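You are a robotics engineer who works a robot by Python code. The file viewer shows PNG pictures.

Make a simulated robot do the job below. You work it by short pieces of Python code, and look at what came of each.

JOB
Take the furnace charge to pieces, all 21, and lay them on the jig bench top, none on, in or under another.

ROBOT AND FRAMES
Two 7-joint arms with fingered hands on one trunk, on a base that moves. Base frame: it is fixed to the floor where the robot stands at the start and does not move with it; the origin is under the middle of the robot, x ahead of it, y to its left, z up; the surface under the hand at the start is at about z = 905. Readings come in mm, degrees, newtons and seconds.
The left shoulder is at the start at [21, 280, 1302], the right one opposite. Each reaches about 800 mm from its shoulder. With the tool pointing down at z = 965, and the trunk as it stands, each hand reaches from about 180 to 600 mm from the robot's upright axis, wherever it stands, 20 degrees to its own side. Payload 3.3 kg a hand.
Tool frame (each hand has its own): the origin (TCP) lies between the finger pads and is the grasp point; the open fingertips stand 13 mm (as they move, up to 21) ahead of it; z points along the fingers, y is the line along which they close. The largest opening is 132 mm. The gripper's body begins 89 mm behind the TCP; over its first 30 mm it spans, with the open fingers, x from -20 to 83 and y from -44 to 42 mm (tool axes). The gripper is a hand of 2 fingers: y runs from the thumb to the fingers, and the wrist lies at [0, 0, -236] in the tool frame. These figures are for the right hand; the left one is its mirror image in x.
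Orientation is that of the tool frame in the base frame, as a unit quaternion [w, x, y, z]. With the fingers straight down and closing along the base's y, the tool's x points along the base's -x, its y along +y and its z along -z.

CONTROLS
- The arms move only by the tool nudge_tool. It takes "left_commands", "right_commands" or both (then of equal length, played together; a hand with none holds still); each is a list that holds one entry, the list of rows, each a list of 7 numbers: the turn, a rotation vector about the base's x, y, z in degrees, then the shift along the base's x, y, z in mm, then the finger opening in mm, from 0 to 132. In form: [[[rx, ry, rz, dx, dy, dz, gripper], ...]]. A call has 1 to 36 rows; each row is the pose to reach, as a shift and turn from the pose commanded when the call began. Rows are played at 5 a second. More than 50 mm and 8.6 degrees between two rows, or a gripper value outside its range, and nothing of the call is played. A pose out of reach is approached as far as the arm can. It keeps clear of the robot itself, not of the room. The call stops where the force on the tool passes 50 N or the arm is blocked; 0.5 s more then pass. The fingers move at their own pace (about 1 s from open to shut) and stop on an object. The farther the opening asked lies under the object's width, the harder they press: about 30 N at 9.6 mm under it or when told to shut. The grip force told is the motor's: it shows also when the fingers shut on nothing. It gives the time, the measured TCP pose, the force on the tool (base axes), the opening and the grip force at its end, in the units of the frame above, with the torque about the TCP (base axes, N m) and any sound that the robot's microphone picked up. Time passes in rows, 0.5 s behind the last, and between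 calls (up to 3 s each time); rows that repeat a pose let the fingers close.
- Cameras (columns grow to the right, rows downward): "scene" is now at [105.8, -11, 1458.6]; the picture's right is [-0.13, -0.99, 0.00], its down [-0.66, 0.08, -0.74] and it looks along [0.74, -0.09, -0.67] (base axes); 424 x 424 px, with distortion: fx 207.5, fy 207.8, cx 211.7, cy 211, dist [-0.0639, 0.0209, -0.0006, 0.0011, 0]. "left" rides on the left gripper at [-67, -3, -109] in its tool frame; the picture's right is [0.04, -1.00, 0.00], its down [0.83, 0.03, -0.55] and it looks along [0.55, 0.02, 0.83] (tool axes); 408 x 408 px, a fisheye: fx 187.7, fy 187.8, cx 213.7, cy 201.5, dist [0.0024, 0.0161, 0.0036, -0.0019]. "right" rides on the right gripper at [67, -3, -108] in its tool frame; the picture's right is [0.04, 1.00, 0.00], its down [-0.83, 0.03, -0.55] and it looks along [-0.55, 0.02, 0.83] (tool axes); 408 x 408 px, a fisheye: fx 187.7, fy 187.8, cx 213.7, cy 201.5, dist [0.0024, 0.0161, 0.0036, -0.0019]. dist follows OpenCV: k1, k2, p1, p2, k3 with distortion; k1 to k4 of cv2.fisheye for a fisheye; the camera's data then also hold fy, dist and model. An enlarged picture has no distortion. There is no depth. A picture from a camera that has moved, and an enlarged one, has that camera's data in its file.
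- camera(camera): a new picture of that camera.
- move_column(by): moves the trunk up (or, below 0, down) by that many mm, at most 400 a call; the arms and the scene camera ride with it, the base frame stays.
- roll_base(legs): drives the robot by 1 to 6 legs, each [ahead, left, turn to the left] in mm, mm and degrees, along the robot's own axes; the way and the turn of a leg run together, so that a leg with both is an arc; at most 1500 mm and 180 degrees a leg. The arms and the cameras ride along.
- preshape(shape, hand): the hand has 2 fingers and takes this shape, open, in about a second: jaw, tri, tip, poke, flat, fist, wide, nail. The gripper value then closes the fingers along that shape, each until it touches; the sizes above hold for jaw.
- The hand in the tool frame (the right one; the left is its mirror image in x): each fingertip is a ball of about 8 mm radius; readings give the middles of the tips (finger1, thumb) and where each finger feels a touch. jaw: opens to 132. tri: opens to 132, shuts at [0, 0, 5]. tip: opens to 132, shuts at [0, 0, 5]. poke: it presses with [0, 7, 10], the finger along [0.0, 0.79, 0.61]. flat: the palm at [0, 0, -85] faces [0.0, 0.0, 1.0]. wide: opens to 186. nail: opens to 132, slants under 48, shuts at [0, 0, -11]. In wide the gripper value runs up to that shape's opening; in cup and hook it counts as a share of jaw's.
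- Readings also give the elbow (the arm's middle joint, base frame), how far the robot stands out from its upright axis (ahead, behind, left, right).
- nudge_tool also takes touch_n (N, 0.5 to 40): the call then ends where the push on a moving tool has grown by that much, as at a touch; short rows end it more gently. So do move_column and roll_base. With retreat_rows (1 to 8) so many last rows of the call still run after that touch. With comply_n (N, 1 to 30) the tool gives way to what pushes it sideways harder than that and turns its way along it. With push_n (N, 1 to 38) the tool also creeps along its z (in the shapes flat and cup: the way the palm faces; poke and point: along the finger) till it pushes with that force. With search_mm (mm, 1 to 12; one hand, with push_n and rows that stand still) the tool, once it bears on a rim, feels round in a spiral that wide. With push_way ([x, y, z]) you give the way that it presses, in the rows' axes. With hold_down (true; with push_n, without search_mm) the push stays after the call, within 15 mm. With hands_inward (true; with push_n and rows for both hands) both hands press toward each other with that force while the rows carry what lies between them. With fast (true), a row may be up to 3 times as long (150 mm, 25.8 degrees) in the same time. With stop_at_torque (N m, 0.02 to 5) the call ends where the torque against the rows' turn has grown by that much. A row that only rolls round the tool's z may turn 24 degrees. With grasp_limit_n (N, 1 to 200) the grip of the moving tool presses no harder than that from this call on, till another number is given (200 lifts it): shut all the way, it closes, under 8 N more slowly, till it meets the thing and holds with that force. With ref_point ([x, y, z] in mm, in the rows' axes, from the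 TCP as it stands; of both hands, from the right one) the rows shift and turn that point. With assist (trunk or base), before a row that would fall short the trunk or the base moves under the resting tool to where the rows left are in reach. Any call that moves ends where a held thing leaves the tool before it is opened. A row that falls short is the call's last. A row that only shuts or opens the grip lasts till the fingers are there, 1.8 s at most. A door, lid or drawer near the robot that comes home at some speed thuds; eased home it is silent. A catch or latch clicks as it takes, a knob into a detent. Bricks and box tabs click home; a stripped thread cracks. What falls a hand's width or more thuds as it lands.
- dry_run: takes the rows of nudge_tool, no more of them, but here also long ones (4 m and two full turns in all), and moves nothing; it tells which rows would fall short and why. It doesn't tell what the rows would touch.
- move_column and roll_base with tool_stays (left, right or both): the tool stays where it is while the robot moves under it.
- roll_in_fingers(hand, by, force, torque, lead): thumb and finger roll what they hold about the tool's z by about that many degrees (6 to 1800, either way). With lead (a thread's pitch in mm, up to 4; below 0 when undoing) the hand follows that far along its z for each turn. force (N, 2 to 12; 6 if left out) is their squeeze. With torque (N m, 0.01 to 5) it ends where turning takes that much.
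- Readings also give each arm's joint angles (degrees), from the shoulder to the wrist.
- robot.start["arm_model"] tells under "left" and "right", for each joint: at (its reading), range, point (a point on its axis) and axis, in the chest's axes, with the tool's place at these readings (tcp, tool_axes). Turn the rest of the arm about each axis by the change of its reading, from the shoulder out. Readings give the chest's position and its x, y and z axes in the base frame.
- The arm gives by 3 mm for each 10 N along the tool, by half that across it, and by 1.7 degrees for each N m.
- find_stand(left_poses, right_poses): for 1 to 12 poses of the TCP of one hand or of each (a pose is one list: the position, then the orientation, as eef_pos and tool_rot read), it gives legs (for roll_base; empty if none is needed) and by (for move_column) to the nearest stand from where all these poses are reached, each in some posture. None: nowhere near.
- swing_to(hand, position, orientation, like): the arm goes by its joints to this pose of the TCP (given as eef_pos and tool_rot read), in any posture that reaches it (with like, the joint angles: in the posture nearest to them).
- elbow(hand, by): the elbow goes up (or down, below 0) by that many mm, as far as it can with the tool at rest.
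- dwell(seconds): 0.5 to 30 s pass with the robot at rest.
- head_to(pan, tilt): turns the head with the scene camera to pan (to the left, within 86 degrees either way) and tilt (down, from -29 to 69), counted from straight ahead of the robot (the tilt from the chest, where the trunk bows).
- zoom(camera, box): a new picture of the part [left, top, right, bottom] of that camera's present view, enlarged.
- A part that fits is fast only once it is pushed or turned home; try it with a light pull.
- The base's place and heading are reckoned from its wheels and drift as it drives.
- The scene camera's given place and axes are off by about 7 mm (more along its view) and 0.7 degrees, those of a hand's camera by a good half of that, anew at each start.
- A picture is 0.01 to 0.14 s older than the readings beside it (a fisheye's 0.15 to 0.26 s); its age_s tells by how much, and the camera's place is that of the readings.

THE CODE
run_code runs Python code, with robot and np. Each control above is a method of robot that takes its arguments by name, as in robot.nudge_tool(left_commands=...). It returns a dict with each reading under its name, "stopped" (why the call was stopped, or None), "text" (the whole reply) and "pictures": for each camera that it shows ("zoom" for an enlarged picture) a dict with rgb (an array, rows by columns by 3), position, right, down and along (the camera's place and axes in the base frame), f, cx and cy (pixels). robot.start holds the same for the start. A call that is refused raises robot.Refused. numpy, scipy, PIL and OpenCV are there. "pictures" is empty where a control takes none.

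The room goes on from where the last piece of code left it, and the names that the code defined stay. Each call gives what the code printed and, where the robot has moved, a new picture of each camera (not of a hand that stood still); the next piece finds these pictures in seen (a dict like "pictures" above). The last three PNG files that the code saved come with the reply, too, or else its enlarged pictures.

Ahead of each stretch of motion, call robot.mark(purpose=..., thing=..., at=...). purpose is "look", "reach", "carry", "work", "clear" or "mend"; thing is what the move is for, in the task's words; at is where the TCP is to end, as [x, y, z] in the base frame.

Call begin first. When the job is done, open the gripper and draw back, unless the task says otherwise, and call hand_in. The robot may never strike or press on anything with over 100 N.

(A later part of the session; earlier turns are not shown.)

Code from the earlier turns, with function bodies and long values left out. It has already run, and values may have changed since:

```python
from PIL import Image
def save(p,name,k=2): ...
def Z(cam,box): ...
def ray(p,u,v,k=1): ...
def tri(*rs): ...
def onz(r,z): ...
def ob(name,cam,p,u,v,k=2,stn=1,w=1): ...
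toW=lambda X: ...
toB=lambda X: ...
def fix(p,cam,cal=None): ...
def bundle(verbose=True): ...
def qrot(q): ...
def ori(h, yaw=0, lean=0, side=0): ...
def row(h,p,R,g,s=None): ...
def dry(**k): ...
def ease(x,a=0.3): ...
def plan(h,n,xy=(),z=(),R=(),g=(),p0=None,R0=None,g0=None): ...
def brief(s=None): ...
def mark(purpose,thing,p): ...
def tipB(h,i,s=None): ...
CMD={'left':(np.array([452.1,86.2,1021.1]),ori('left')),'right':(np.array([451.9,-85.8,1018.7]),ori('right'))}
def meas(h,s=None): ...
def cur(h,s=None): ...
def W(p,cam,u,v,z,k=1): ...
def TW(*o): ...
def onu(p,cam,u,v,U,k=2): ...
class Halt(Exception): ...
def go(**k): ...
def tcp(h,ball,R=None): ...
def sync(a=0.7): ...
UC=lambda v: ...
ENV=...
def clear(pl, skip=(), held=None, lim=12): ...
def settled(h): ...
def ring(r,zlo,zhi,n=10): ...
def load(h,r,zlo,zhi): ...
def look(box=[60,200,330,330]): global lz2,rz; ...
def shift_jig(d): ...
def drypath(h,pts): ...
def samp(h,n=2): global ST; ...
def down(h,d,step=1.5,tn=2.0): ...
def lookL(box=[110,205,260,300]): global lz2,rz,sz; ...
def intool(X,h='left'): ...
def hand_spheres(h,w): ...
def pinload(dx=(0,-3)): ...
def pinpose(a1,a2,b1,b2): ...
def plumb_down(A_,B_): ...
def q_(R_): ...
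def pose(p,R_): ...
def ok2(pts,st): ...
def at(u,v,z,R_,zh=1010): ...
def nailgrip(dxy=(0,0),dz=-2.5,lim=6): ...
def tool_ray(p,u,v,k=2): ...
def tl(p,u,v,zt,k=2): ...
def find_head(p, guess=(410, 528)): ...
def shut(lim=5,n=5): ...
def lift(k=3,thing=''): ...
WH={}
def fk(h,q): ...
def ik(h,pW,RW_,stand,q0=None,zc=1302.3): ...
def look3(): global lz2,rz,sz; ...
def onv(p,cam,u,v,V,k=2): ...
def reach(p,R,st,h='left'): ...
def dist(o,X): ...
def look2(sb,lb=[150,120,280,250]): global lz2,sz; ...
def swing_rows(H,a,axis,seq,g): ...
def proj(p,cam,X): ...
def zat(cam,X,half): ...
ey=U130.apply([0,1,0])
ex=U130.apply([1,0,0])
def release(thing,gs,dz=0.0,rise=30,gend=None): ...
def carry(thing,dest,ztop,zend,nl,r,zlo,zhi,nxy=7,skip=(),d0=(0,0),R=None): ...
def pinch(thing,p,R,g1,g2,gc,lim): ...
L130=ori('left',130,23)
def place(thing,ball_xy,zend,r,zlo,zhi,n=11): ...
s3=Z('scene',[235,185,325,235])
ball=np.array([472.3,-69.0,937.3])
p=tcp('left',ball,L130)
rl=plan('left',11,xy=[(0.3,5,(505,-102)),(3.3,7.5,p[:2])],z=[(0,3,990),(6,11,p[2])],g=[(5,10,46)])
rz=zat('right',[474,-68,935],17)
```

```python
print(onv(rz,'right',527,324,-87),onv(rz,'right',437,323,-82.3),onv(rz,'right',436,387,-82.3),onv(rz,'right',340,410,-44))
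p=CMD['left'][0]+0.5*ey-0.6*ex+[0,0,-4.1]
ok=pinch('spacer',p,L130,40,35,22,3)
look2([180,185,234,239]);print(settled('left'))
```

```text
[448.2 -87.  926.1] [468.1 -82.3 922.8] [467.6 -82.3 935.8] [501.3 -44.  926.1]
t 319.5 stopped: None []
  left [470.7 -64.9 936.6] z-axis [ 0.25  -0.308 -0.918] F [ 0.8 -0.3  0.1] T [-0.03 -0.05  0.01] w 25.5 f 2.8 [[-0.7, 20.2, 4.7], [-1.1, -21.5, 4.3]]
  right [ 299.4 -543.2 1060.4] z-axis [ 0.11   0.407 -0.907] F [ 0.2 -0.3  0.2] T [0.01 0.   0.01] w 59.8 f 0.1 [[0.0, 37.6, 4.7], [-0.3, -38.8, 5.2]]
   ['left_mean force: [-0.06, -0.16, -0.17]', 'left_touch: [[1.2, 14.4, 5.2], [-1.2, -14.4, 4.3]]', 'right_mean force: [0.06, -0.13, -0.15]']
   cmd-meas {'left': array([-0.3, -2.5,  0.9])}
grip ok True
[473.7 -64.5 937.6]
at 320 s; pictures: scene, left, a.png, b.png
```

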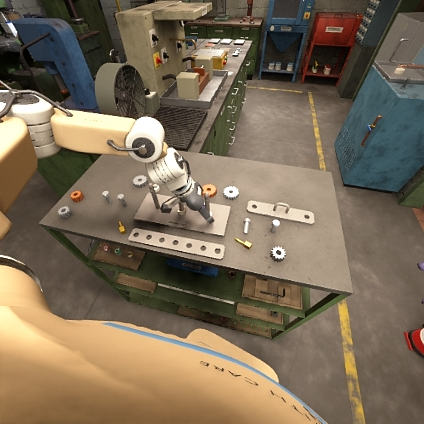

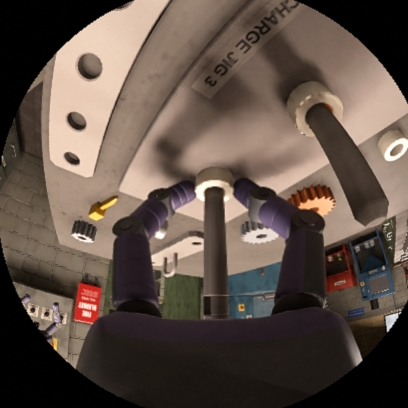

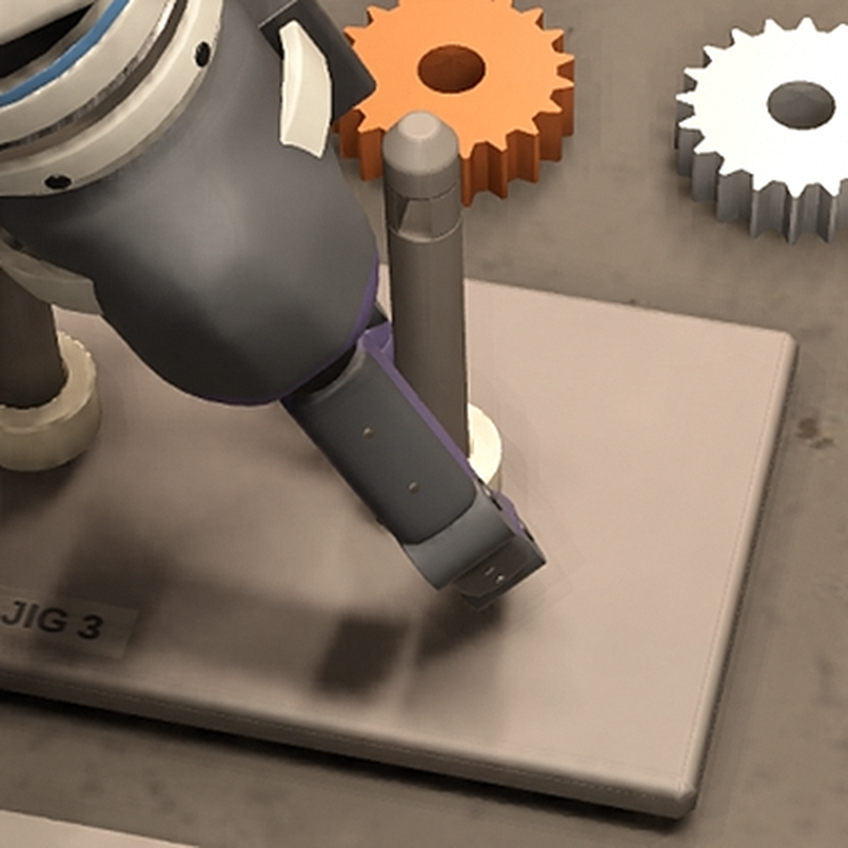

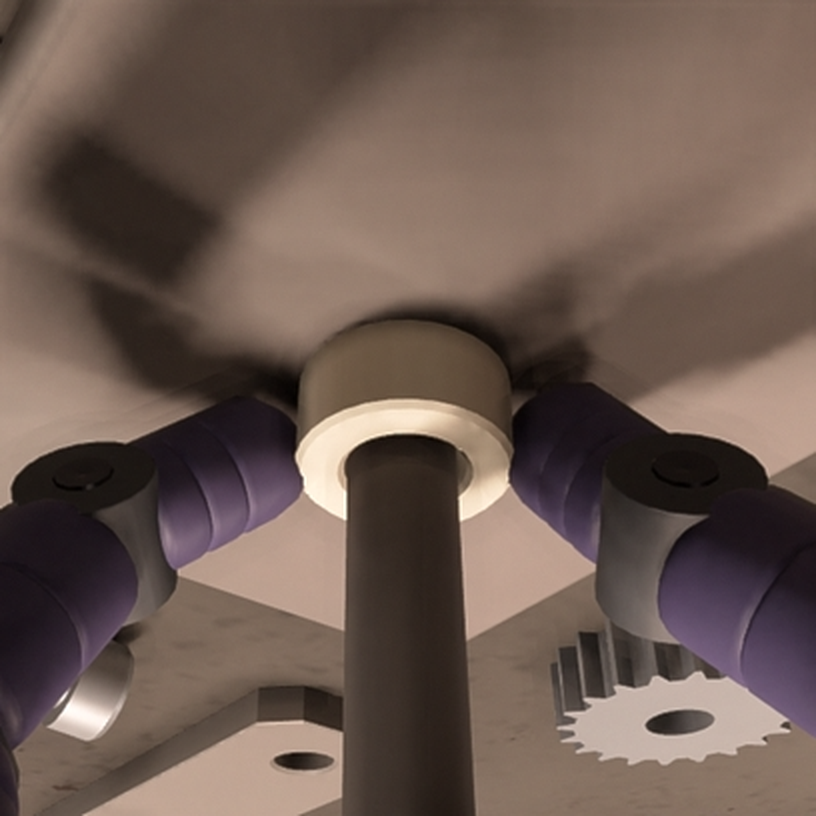

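```python
ENV.pop('sR',None);WH['left']=27
s=carry('spacer',tcp('left',[620,59,0],L130)[:2],1050,921.0,12,14.7,-10.7,2,nxy=8,d0=0.4*ey)
look2([150,150,215,215]);print(settled('left'))
```

```text
{('left', 'bench'): (2.6, 23), ('left', 'base'): (2.8, 1), ('left', 'postR'): (2.6, 9), ('left-load', 'bench'): (0.7, 23), ('left-load', 'base'): (0.8, 1), ('left-load', 'postR'): (-1.7, 10), ('hands', ''): (453.9, 8)}
t 325.1 stopped: None []
  left [620.2  61.7 921.4] z-axis [ 0.252 -0.307 -0.918] F [ 0.1 -0.7 -0.2] T [ 0.02 -0.    0.01] w 25.6 f 3.0 [[-0.7, 20.2, 4.7], [-1.1, -21.5, 4.3]]
  right [ 299.6 -542.8 1060.5] z-axis [ 0.11   0.407 -0.907] F [ 0.4 -0.4 -0.1] T [ 0.01 -0.01  0.  ] w 59.8 f 0.2 [[0.0, 37.6, 4.7], [-0.3, -38.8, 5.2]]
   ['left_touch: [[0.0, 14.2, 4.8], [-0.2, -14.0, 3.9]]']
   cmd-meas {'left': array([-1.4, -1.3, -0.4])}
[619.5  63.  922.2]
at 325 s; pictures: scene, left, a.png, b.png
```

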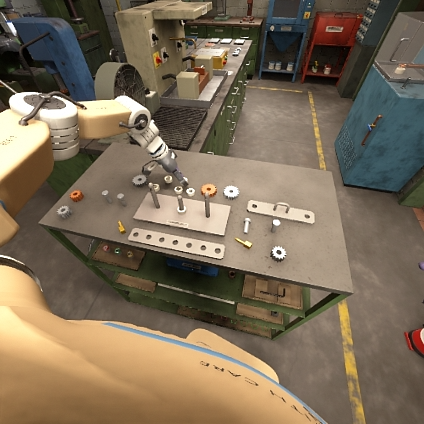

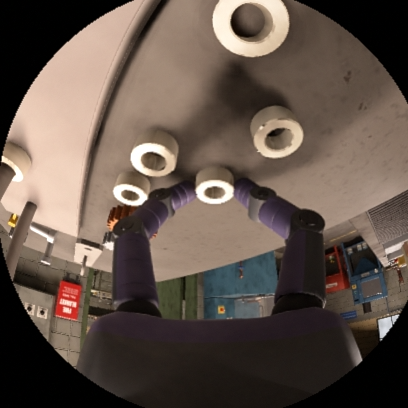

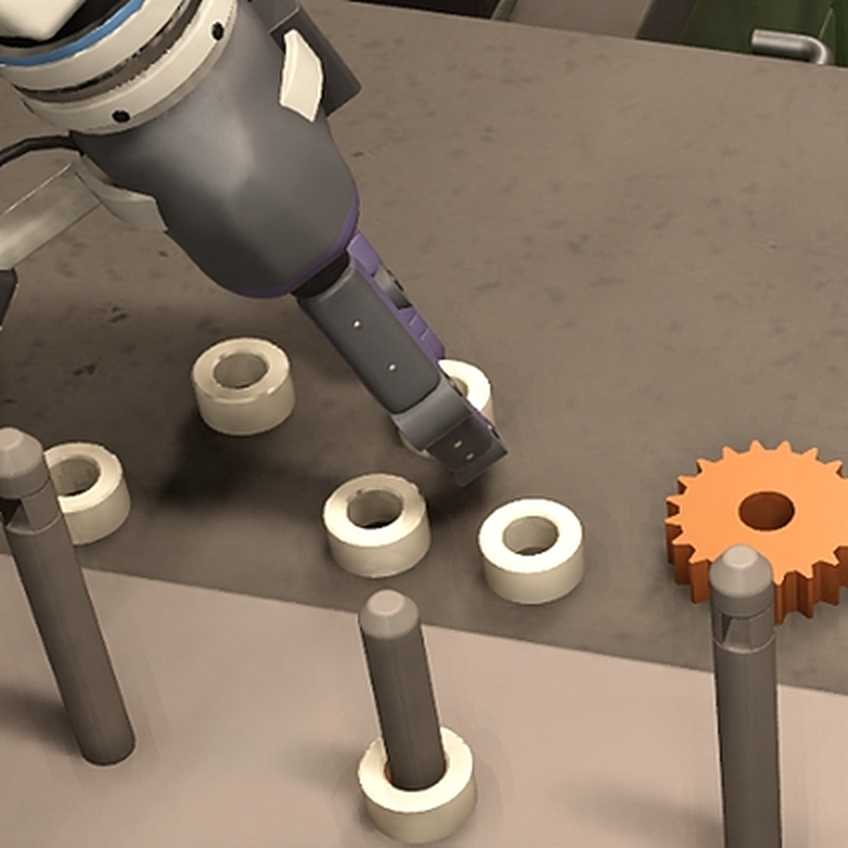

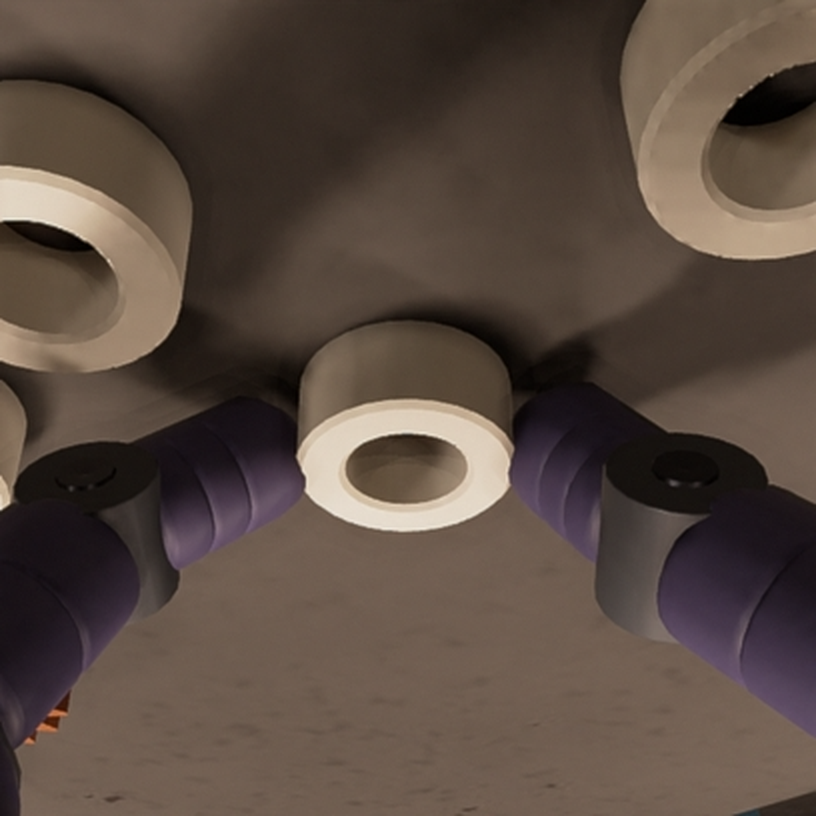

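```python
release('spacer',(30,36),dz=0.5,gend=40)
ENV['osR']=('c',621.5,61,14.7,905,918.3)
U134=ori('left',134,0)
p=np.array([473.0,16.2,940.5])
rl=plan('left',12,xy=[(0.3,7.5,p[:2])],z=[(0,4,1014),(6.5,12,p[2])],g=[(0,4,46)],R=[(2,9,U134)])
clear({'left':rl},lim=14)
mark('reach','spacer',p)
go(left=rl)
rz=zat('right',[475,18,935],17);save(rz,'c.png',2)
look2([155,175,215,235]);print(settled('left'))
```

```text
t 327.3 stopped: None []
  left [619.2  61.3 950.9] z-axis [ 0.253 -0.305 -0.918] F [0.2 1.2 0.2] T [ 0.03 -0.    0.02] w 40.5 f 0.1 [[0.0, 28.4, 4.9], [0.2, -28.4, 5.7]]
  right [ 299.4 -542.9 1060.5] z-axis [ 0.11   0.407 -0.907] F [-0.2 -0.2  0.4] T [ 0.02  0.01 -0.01] w 59.8 f 0.0 [[0.0, 37.6, 4.7], [-0.3, -38.8, 5.2]]
   cmd-meas {'left': array([-0.4, -0.9, -0.4])}
{('left', 'base'): (4.7, 12), ('left', 'postM'): (9.4, 6), ('left', 'sM'): (5.1, 12), ('hands', ''): (520.3, 9)}
t 330.8 stopped: None []
  left [474.1  18.5 938.3] z-axis [ 0.    -0.006 -1.   ] F [-0.   1.  -0.5] T [-0.03  0.02  0.01] w 46.4 f 0.1 [[-0.6, 31.4, 5.7], [-0.4, -32.0, 4.6]]
  right [ 299.4 -543.3 1060.4] z-axis [ 0.112  0.408 -0.906] F [-0.4  0.1 -0.6] T [0.   0.   0.01] w 59.8 f 0.1 [[0.0, 37.6, 4.7], [-0.3, -38.8, 5.2]]
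   cmd-meas {'left': array([-1.1, -2.3,  2.2])}
[473.7  20.  939.9]
at 331 s; pictures: scene, left, c.png, a.png, b.png
```

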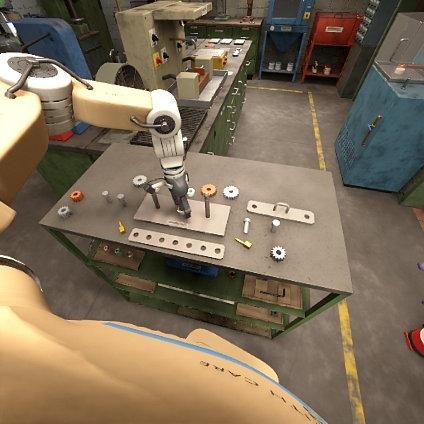

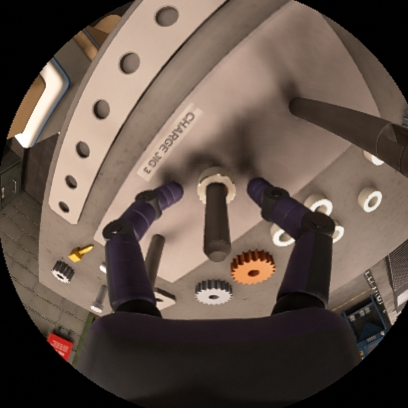

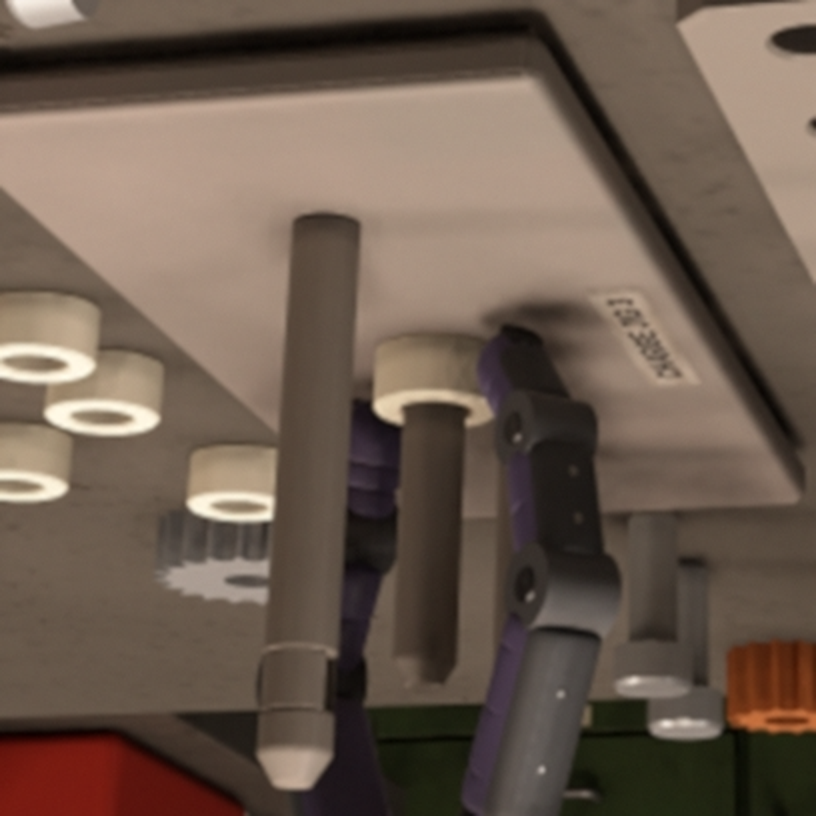

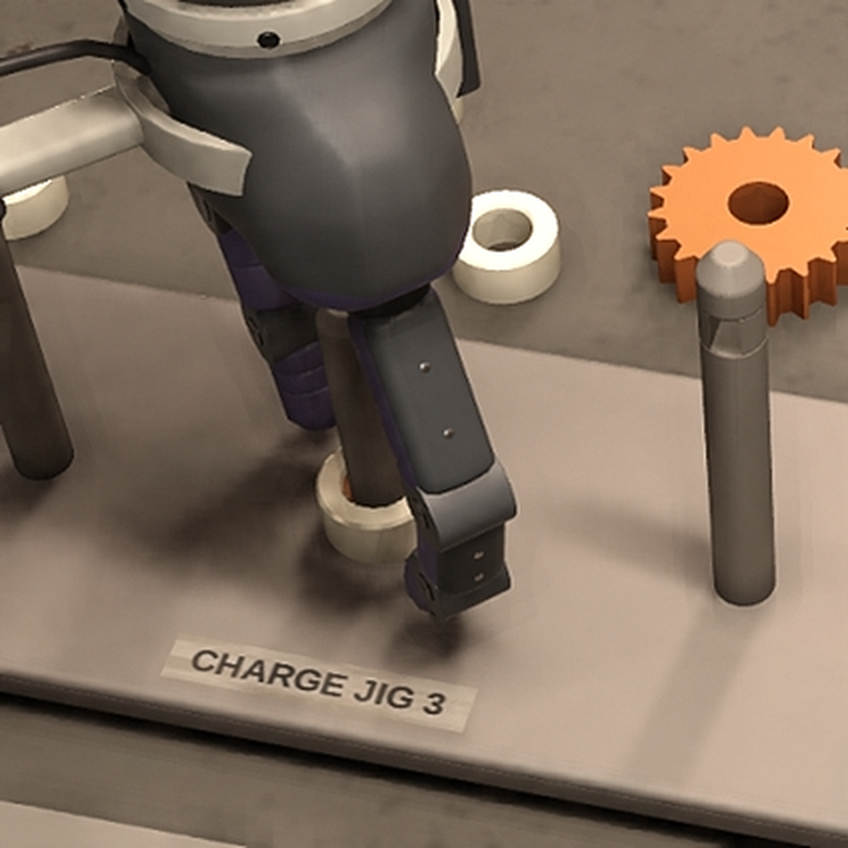

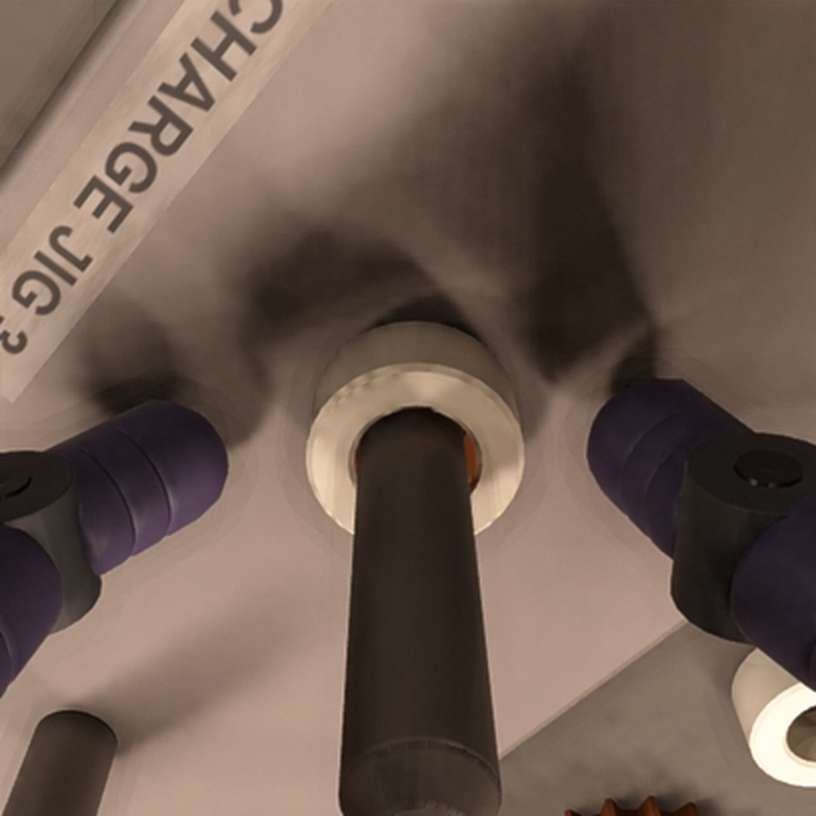

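```python
l3=Z('left',[192,165,242,215]);save(l3,'a.png',2)
s3=Z('scene',[172,200,192,220]);save(s3,'b.png',2)
print(onv(rz,'right',522,325,-6),onv(rz,'right',435,334,3.4),onv(rz,'right',434,391,3.4))
```

```text
[446.1  -6.  925.6] [468.4   3.4 923.4] [468.2   3.4 936. ]
at 331 s; pictures: a.png, b.png
```

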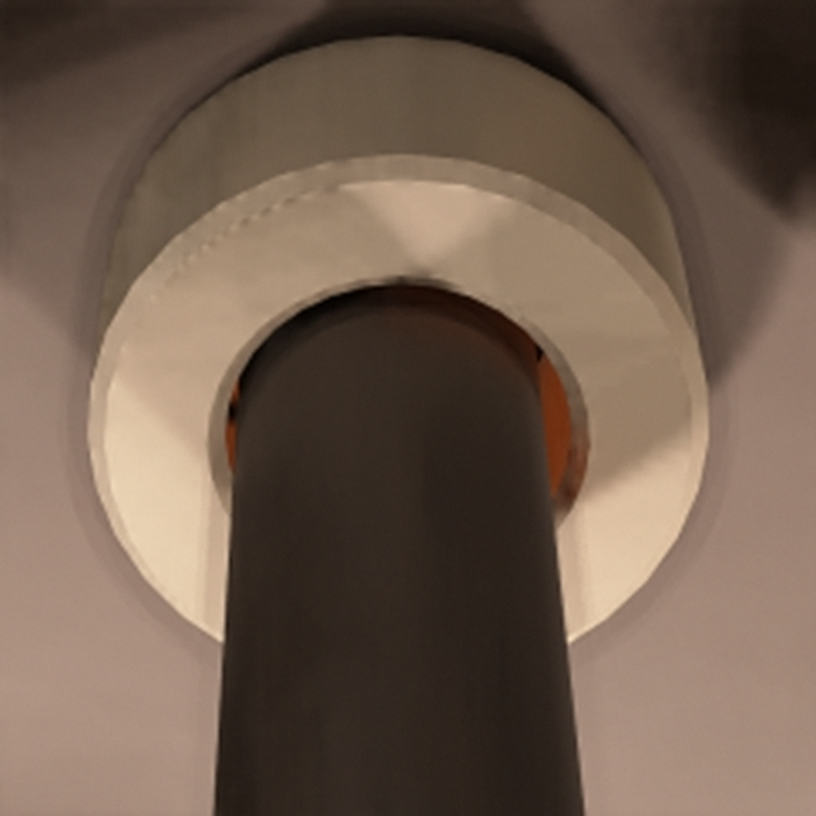

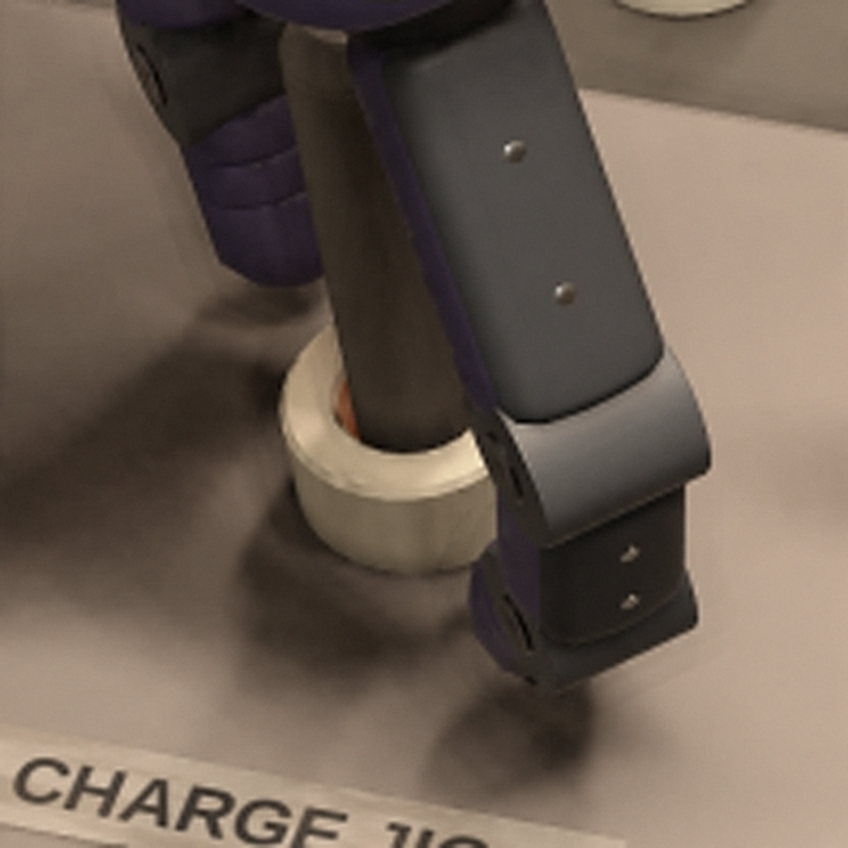

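```python
ey2=U134.apply([0,1,0]);ex2=U134.apply([1,0,0])
p=CMD['left'][0]-0.9*ey2+[0,0,-3.2]
ok=pinch('spacer',p,U134,40,35,22,3)
lz=Z('left',[150,120,280,250]);save(lz,'c.png',2)
if ok:
    ENV.pop('sM',None)
    s=carry('spacer',(568,105),1018,919.8,9,14.7,-9.5,3,nxy=7)
look2([140,155,205,220]);print(settled('left'))
```

```text
t 332.6 stopped: None []
  left [474.5  17.4 937.3] z-axis [ 0.    -0.006 -1.   ] F [-0.  -0.2  0.6] T [-0.01 -0.01 -0.03] w 26.9 f 2.9 [[-0.4, 20.2, 5.2], [0.1, -20.0, 4.9]]
  right [ 299.4 -543.3 1060.4] z-axis [ 0.112  0.408 -0.906] F [-0.7 -0.1 -0.2] T [-0.05 -0.01  0.01] w 59.8 f 0.0 [[0.0, 37.6, 4.7], [-0.3, -38.8, 5.2]]
   ['left_mean force: [-0.46, -0.2, -0.03]', 'left_touch: [[-0.3, 13.4, 5.4], [-0.5, -13.7, 3.6]]', 'right_mean force: [-0.02, 0.22, 0.17]']
   cmd-meas {'left': array([-0.9, -0.6,  0. ])}
grip ok True
{('left', 'bench'): (1.0, 19), ('left', 'base'): (2.3, 1), ('left', 'postM'): (3.7, 1), ('left', 'oSM'): (7.4, 19), ('left', 'osL'): (7.6, 19), ('left-load', 'bench'): (0.3, 19), ('left-load', 'base'): (1.6, 1), ('left-load', 'postM'): (-0.6, 7), ('hands', ''): (524.7, 8)}
t 336.7 stopped: None []
  left [570.4 107.4 920. ] z-axis [ 0.    -0.006 -1.   ] F [-0.1  0.3  2.7] T [-0.03  0.05  0.03] w 25.1 f 3.2 [[-0.4, 20.2, 5.2], [-0.2, -21.0, 4.1]]
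  right [ 299.2 -543.4 1060.4] z-axis [ 0.112  0.408 -0.906] F [ 0.2 -0.4  0.5] T [-0.   -0.02  0.01] w 59.8 f 0.0 [[0.0, 37.6, 4.7], [-0.3, -38.8, 5.2]]
   ['left_touch: [[0.5, 13.6, 4.9], [-0.3, -14.8, 4.9]]']
   cmd-meas {'left': array([-2.4, -2.4, -0.2])}
[570.9 109.1 919.9]
at 337 s; pictures: scene, left, c.png, a.png, b.png
```

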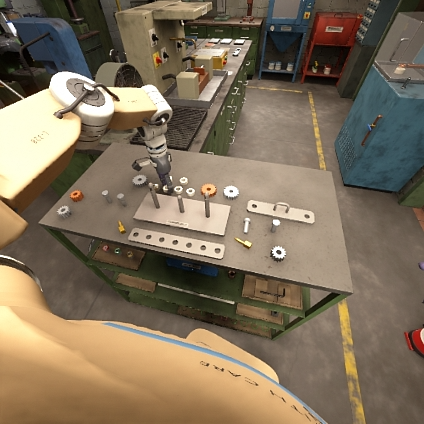

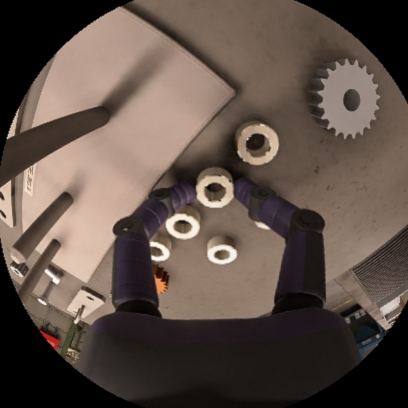

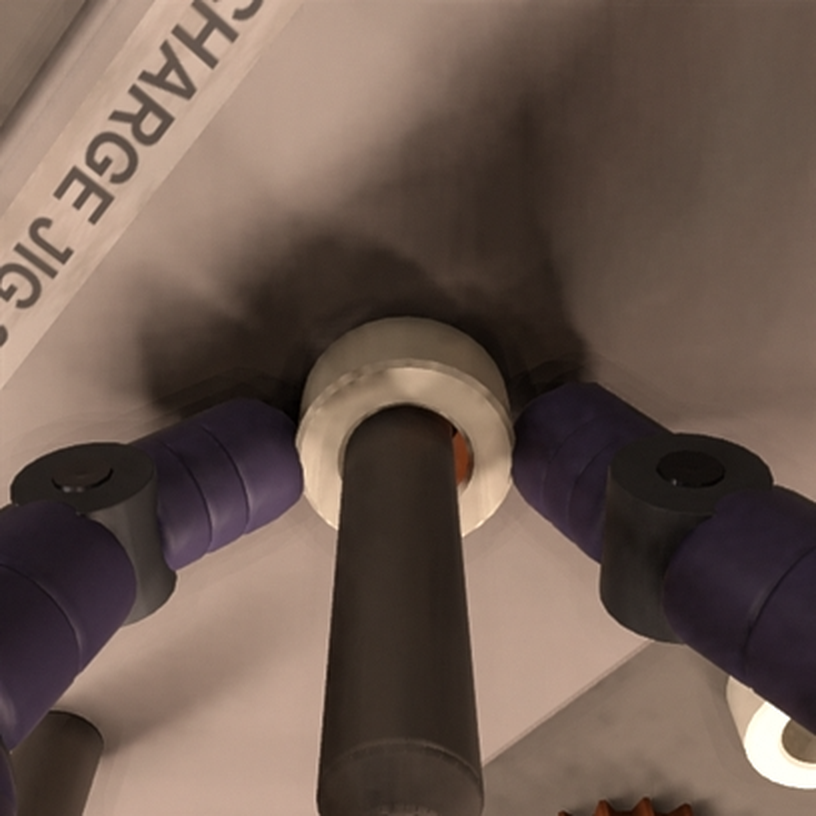

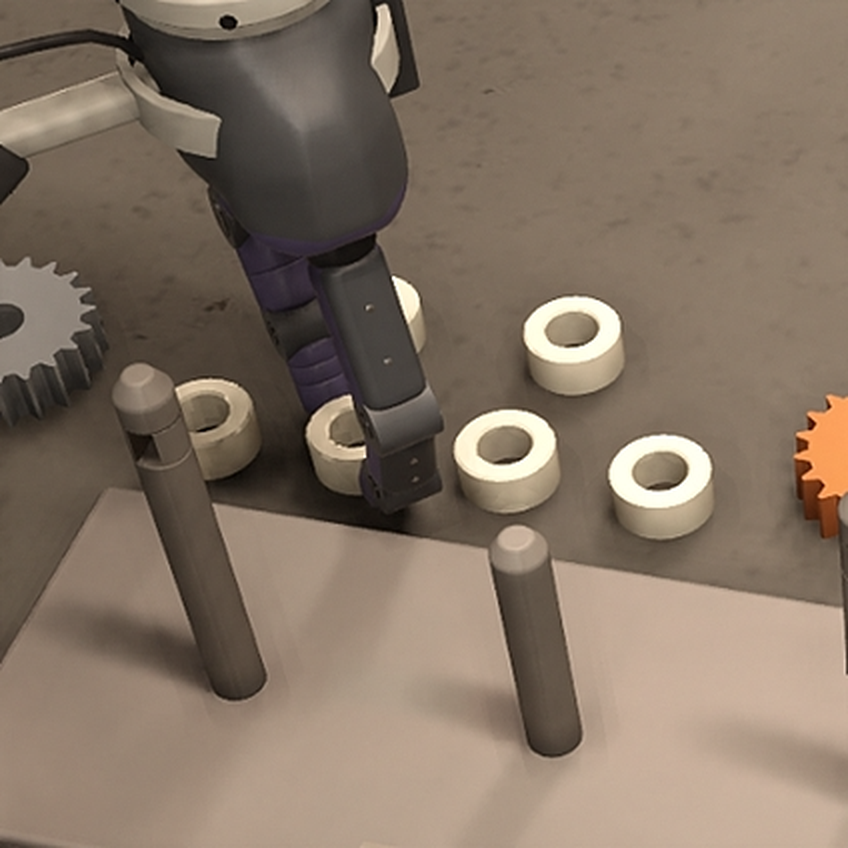

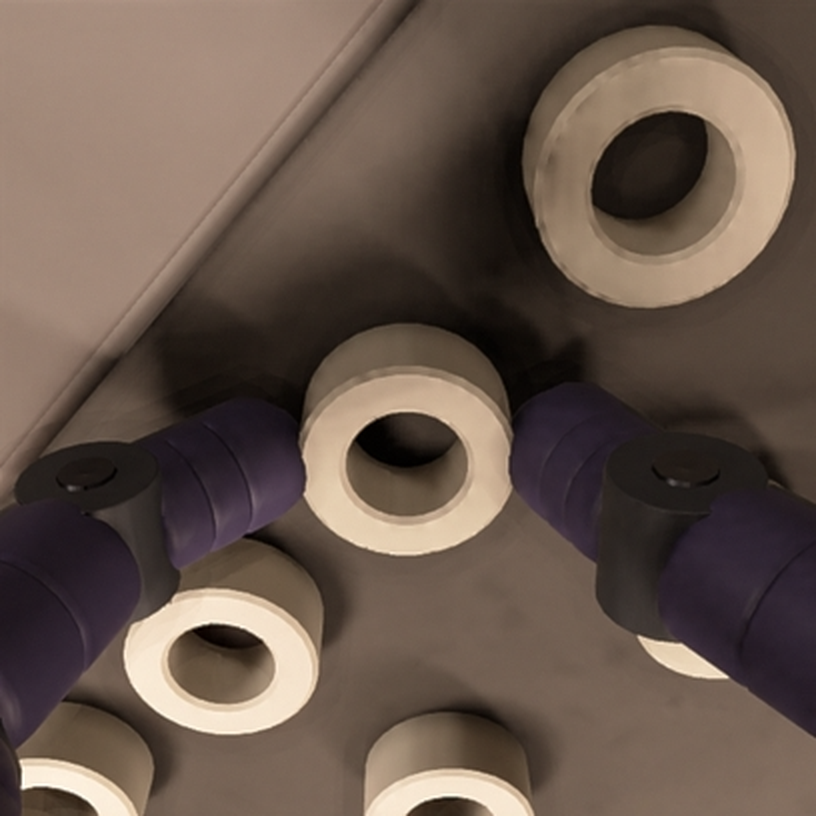

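```python
c=CMD['left'][0]+[0,0,0.6]
end=np.array([380,330,1130.])
rl=[(c,U134,30),(c,U134,36)]+plan('left',14,p0=c,g0=36,xy=[(3.5,14,end[:2])],z=[(0,9,end[2])],g=[(2,7,70)],R=[(4,14,ori('left',110,25))])
ENV['osM']=('c',570.5,108,14.7,905,918.3)
clear({'left':rl},lim=14)
go(left=rl,only_check=True)
mark('clear','spacer',end)
go(left=rl)
save(Z('scene',[40,150,160,270]),'a.png',2);save(Z('scene',[120,150,245,275]),'b.png',2);save(Z('scene',[215,165,335,285]),'c.png',2)
```

```text
{('left', 'bench'): (1.2, 1), ('left', 'base'): (2.6, 2), ('left', 'oSM'): (7.4, 1), ('left', 'oSL'): (11.6, 2), ('left', 'osL'): (6.1, 2), ('left', 'osM'): (-6.7, 1), ('hands', ''): (630.1, 6)}
left max step 47.9602597618623 4.061475280376632
['left hand would fall short: row 12, 13, 14, 15, 16 (row 12: joint 3, 5 at its end (1 is at the shoulder); short by 27.0 mm and 3.0 degrees; another posture of the arm reaches the last pose; with assist the robot looks for a place from which the rows are in reach)', 'left fingertips at the last pose, as now bent (base frame): [[601.0, 416.0, 1125.0], [641.0, 419.0, 1125.0]]']
Traceback (most recent call last):
  File "code169", line 8, in <module>
    go(left=rl)
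    ~~^^^^^^^^^
  File "code18", line 5, in go
    s=_go2(**k)
  File "code14", line 12, in go
    s=_go(**k)
  File "code10", line 47, in go
    assert t.startswith('every row is in reach'),t
           ~~~~~~~~~~~~^^^^^^^^^^^^^^^^^^^^^^^^^
AssertionError: left hand would fall short: row 12, 13, 14, 15, 16 (row 12: joint 3, 5 at its end (1 is at the shoulder); short by 27.0 mm and 3.0 degrees; another posture of the arm reaches the last pose; with assist the robot looks for a place from which the rows are in reach)
left fingertips at the last pose, as now bent (base frame): [[601.0, 416.0, 1125.0], [641.0, 419.0, 1125.0]]
at 337 s; pictures: scene
```

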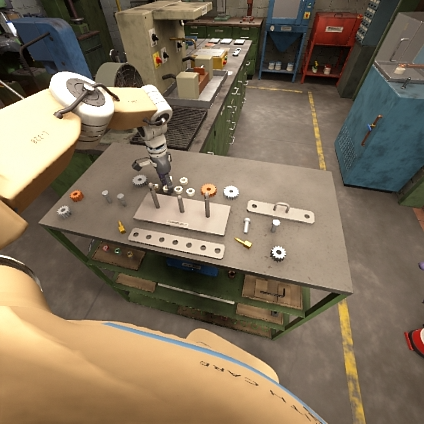

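```python
for end,R in [((400,230,1090),ori('left',110,25)),((380,200,1100),ori('left',110,25)),((400,260,1080),ori('left',130,25)),((360,260,1070),ori('left',110,25)),((420,300,1070),ori('left',130,25))]:
    rl=[(c,U134,30),(c,U134,36)]+plan('left',12,p0=c,g0=36,xy=[(3.5,12,end[:2])],z=[(0,8,end[2])],g=[(2,7,70)],R=[(3,11,R)])
    print(end,dry(left=rl).split('\n')[0][:120]);clear({'left':rl},lim=25,skip=('osM','bench','base'))
```

```text
(400, 230, 1090) left hand would fall short: row 12, 13, 14 (row 12: joint 3, 5 at its end (1 is at the shoulder); short by 9.0 mm and 1.
{('left', 'oSM'): (7.4, 1), ('left', 'oSL'): (11.6, 2), ('left', 'osL'): (6.1, 2), ('hands', ''): (631.3, 5)}
(380, 200, 1100) left hand would fall short: row 12, 13, 14 (row 12: joint 3, 5 at its end (1 is at the shoulder); short by 17.0 mm and 2
{('left', 'oSM'): (7.4, 1), ('left', 'oSL'): (11.6, 2), ('left', 'osL'): (6.1, 2), ('hands', ''): (631.1, 6)}
(400, 260, 1080) left hand would fall short: row 12, 13, 14 (row 12: joint 5 at its end (1 is at the shoulder); short by 29.0 mm and 3.0 
{('left', 'postL'): (24.3, 8), ('left', 'oSM'): (7.4, 1), ('left', 'oSL'): (11.6, 2), ('left', 'osL'): (6.1, 2), ('hands', ''): (630.9, 6)}
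(360, 260, 1070) left hand would fall short: row 12, 13, 14 (row 12: joint 3, 5 at its end (1 is at the shoulder); short by 43.0 mm and 5
{('left', 'postL'): (12.3, 8), ('left', 'oSM'): (7.4, 1), ('left', 'oSL'): (11.6, 2), ('left', 'osL'): (6.1, 2), ('hands', ''): (631.6, 6)}
(420, 300, 1070) left hand would fall short: row 12, 13, 14 (row 12: joint 5 at its end (1 is at the shoulder); short by 17.0 mm and 2.0 
{('left', 'postL'): (24.1, 8), ('left', 'oSM'): (7.4, 1), ('left', 'oSL'): (11.6, 2), ('left', 'osL'): (6.1, 2), ('hands', ''): (631.4, 6)}
at 337 s; pictures: scene
```

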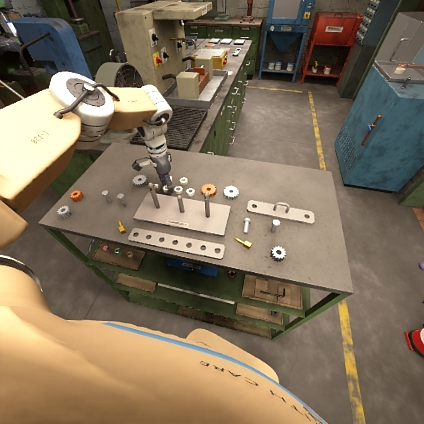

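```python
for end,R in [((500,140,1130),ori('left',120,40)),((470,120,1130),ori('left',110,45)),((450,160,1130),ori('left',100,45)),((430,200,1130),ori('left',90,45)),((530,140,1130),ori('left',130,35)),((400,200,1130),ori('left',80,50))]:
    rl=[(c,U134,30),(c,U134,36)]+plan('left',13,p0=c,g0=36,xy=[(3.5,13,end[:2])],z=[(0,10,end[2])],g=[(2,7,70)],R=[(2.5,13,R)])
    print(end,dry(left=rl).split('\n')[0][:140]);clear({'left':rl},lim=25,skip=('osM','bench','base','oSM','oSL','osL'))
```

```text
(500, 140, 1130) every row is in reach
{('hands', ''): (631.5, 6)}
(470, 120, 1130) every row is in reach
{('hands', ''): (632.1, 6)}
(450, 160, 1130) every row is in reach
{('hands', ''): (632.3, 5)}
(430, 200, 1130) left hand would fall short: row 14, 15 (row 14: joint 3, 5 at its end (1 is at the shoulder); short by 4.0 mm and 2.0 degrees; another postu
{('hands', ''): (632.3, 5)}
(530, 140, 1130) every row is in reach
{('hands', ''): (630.9, 6)}
(400, 200, 1130) left hand would fall short: row 13, 14, 15 (row 13: joint 3, 5 at its end (1 is at the shoulder); short by 17.0 mm and 5.0 degrees; another 
{('hands', ''): (632.4, 5)}
at 337 s; pictures: scene
```

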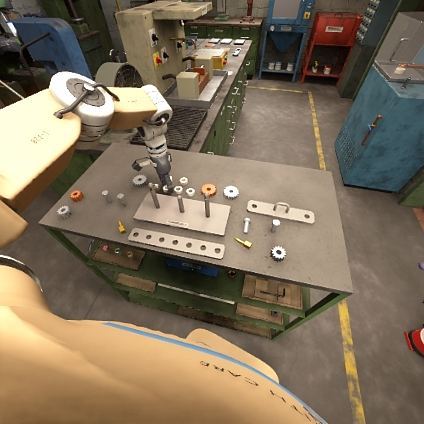

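```python
end=(470,140,1130);R=ori('left',110,43)
rl=[(c,U134,30),(c,U134,36)]+plan('left',13,p0=c,g0=36,xy=[(3.5,13,end[:2])],z=[(0,10,end[2])],g=[(2,7,70)],R=[(2.5,13,R)])
mark('clear','spacer',end)
go(left=rl)
z1=Z('scene',[45,155,155,265]);z2=Z('scene',[120,150,245,275]);z3=Z('scene',[215,170,325,280])
save(z1,'a.png',2);save(z2,'b.png',2);save(z3,'c.png',2)
```

```text
t 341.5 stopped: None []
  left [ 470.7  141.2 1129.6] z-axis [ 0.232 -0.645 -0.728] F [ 0.2 -0.4 -0.2] T [-0.03  0.    0.02] w 69.0 f 0.1 [[0.3, 42.7, 4.7], [0.4, -43.3, 4.7]]
  right [ 301.  -542.4 1060.3] z-axis [ 0.11   0.407 -0.907] F [-0.7 -0.2  0.5] T [ 0.03 -0.    0.01] w 59.8 f 0.0 [[0.0, 37.6, 4.7], [-0.3, -38.8, 5.2]]
   cmd-meas {'left': array([-0.7, -1.2,  0.4])}
at 341 s; pictures: scene, left, a.png, b.png, c.png
```

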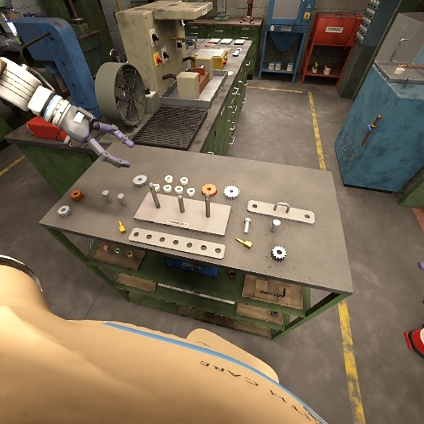

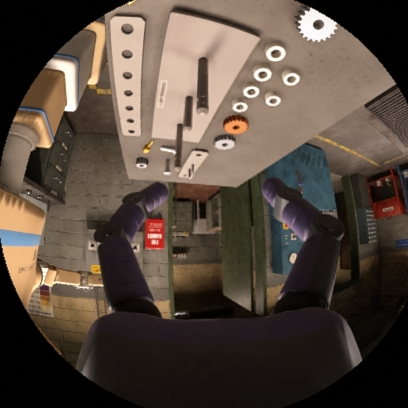

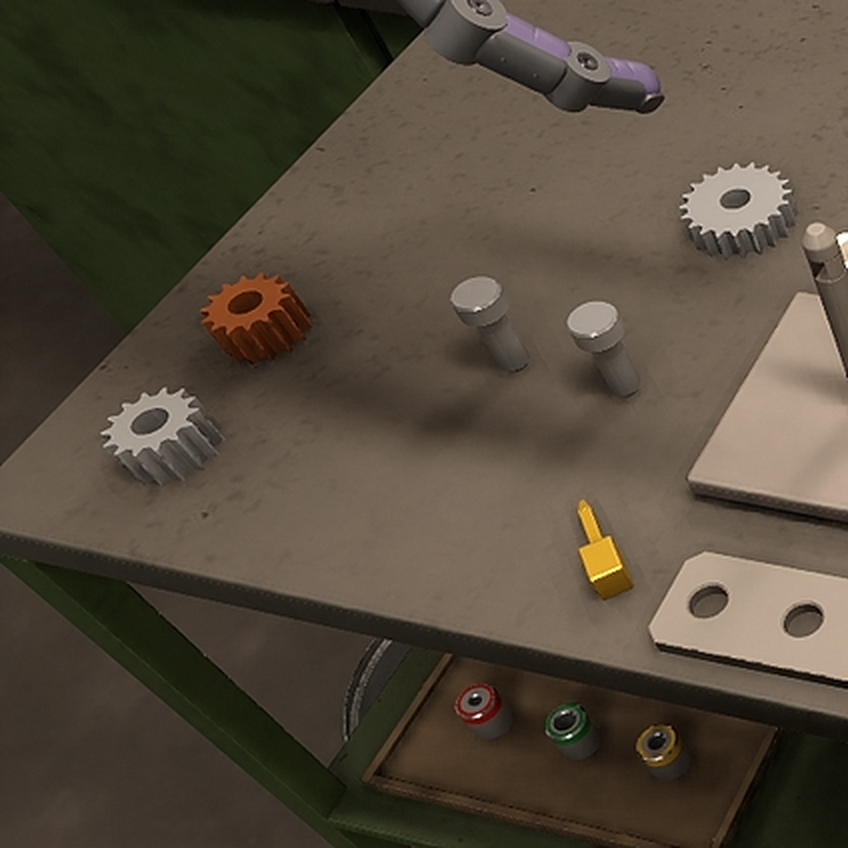

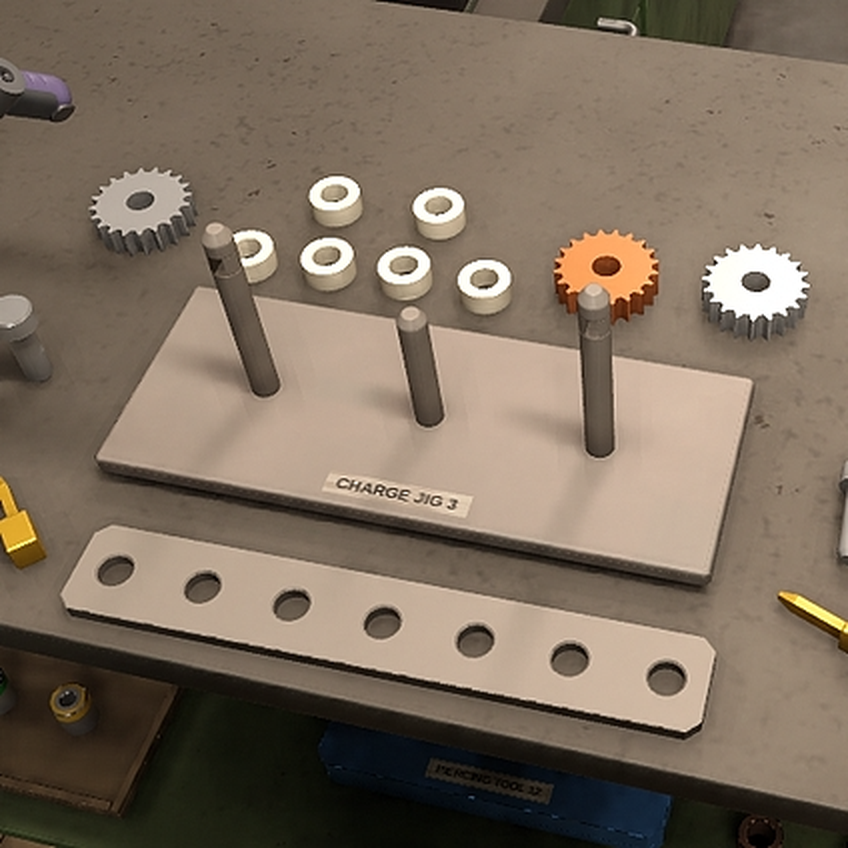

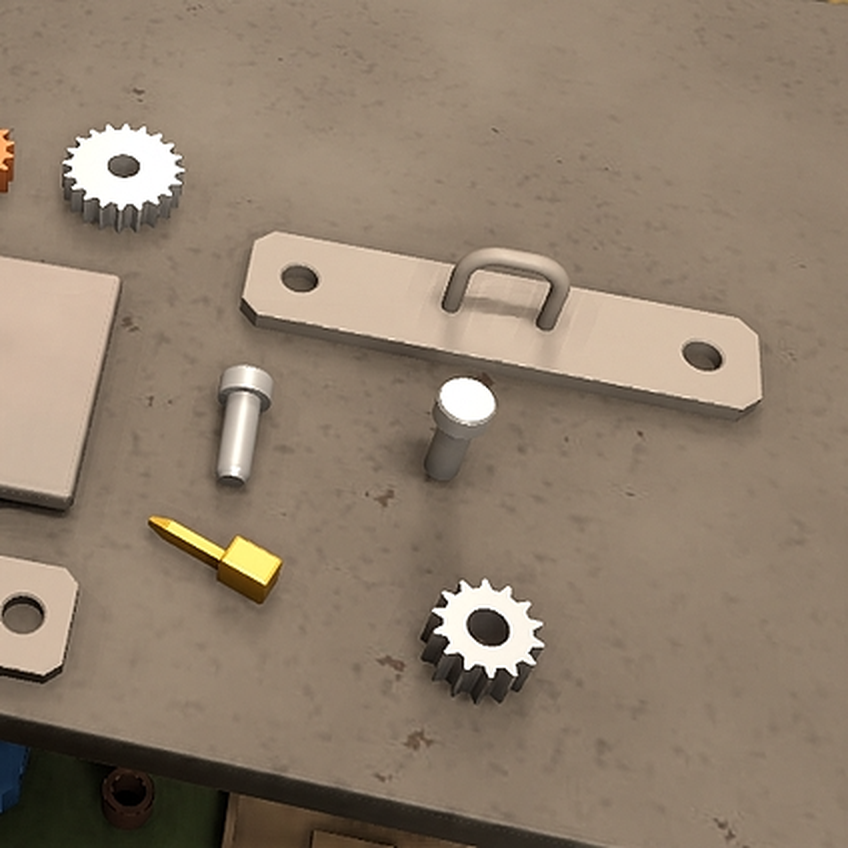

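```python
a=zat('left',[475,40,925],17);b=zat('right',[545,-330,915],30);c_=zat('right',[474,-100,915],28);d=zat('scene',[475,18,935],17)
im=np.vstack([np.hstack([a['rgb'],b['rgb']]),np.hstack([c_['rgb'],np.array(Image.fromarray(d['rgb']).resize((408,408)))])])
save(im,'a.png',1.6)
s=robot.dwell(seconds=3);z4=Z('scene',[215,170,325,280])
print(np.abs(z4['rgb'].astype(int)-z3['rgb']).mean(),s['stops so far'])
save(Z('scene',[30,120,360,330]),'b.png',2.4)
print('tray',[W(z2,'scene',*q,912.3,2) for q in [(68,609),(697,730)]],'posts',[W(z2,'scene',*q,1027,2) for q in [(215,230),(594,290)]])
```

```text
0.9502288032514536 1, the hardest at 92 N
tray [array([341.3, 145.8, 912.3]), array([ 343.2, -139.4,  912.3])] posts [array([ 475.5,  102.8, 1027. ]), array([ 473.6,  -68.2, 1027. ])]
at 344 s; pictures: scene, a.png, b.png
```

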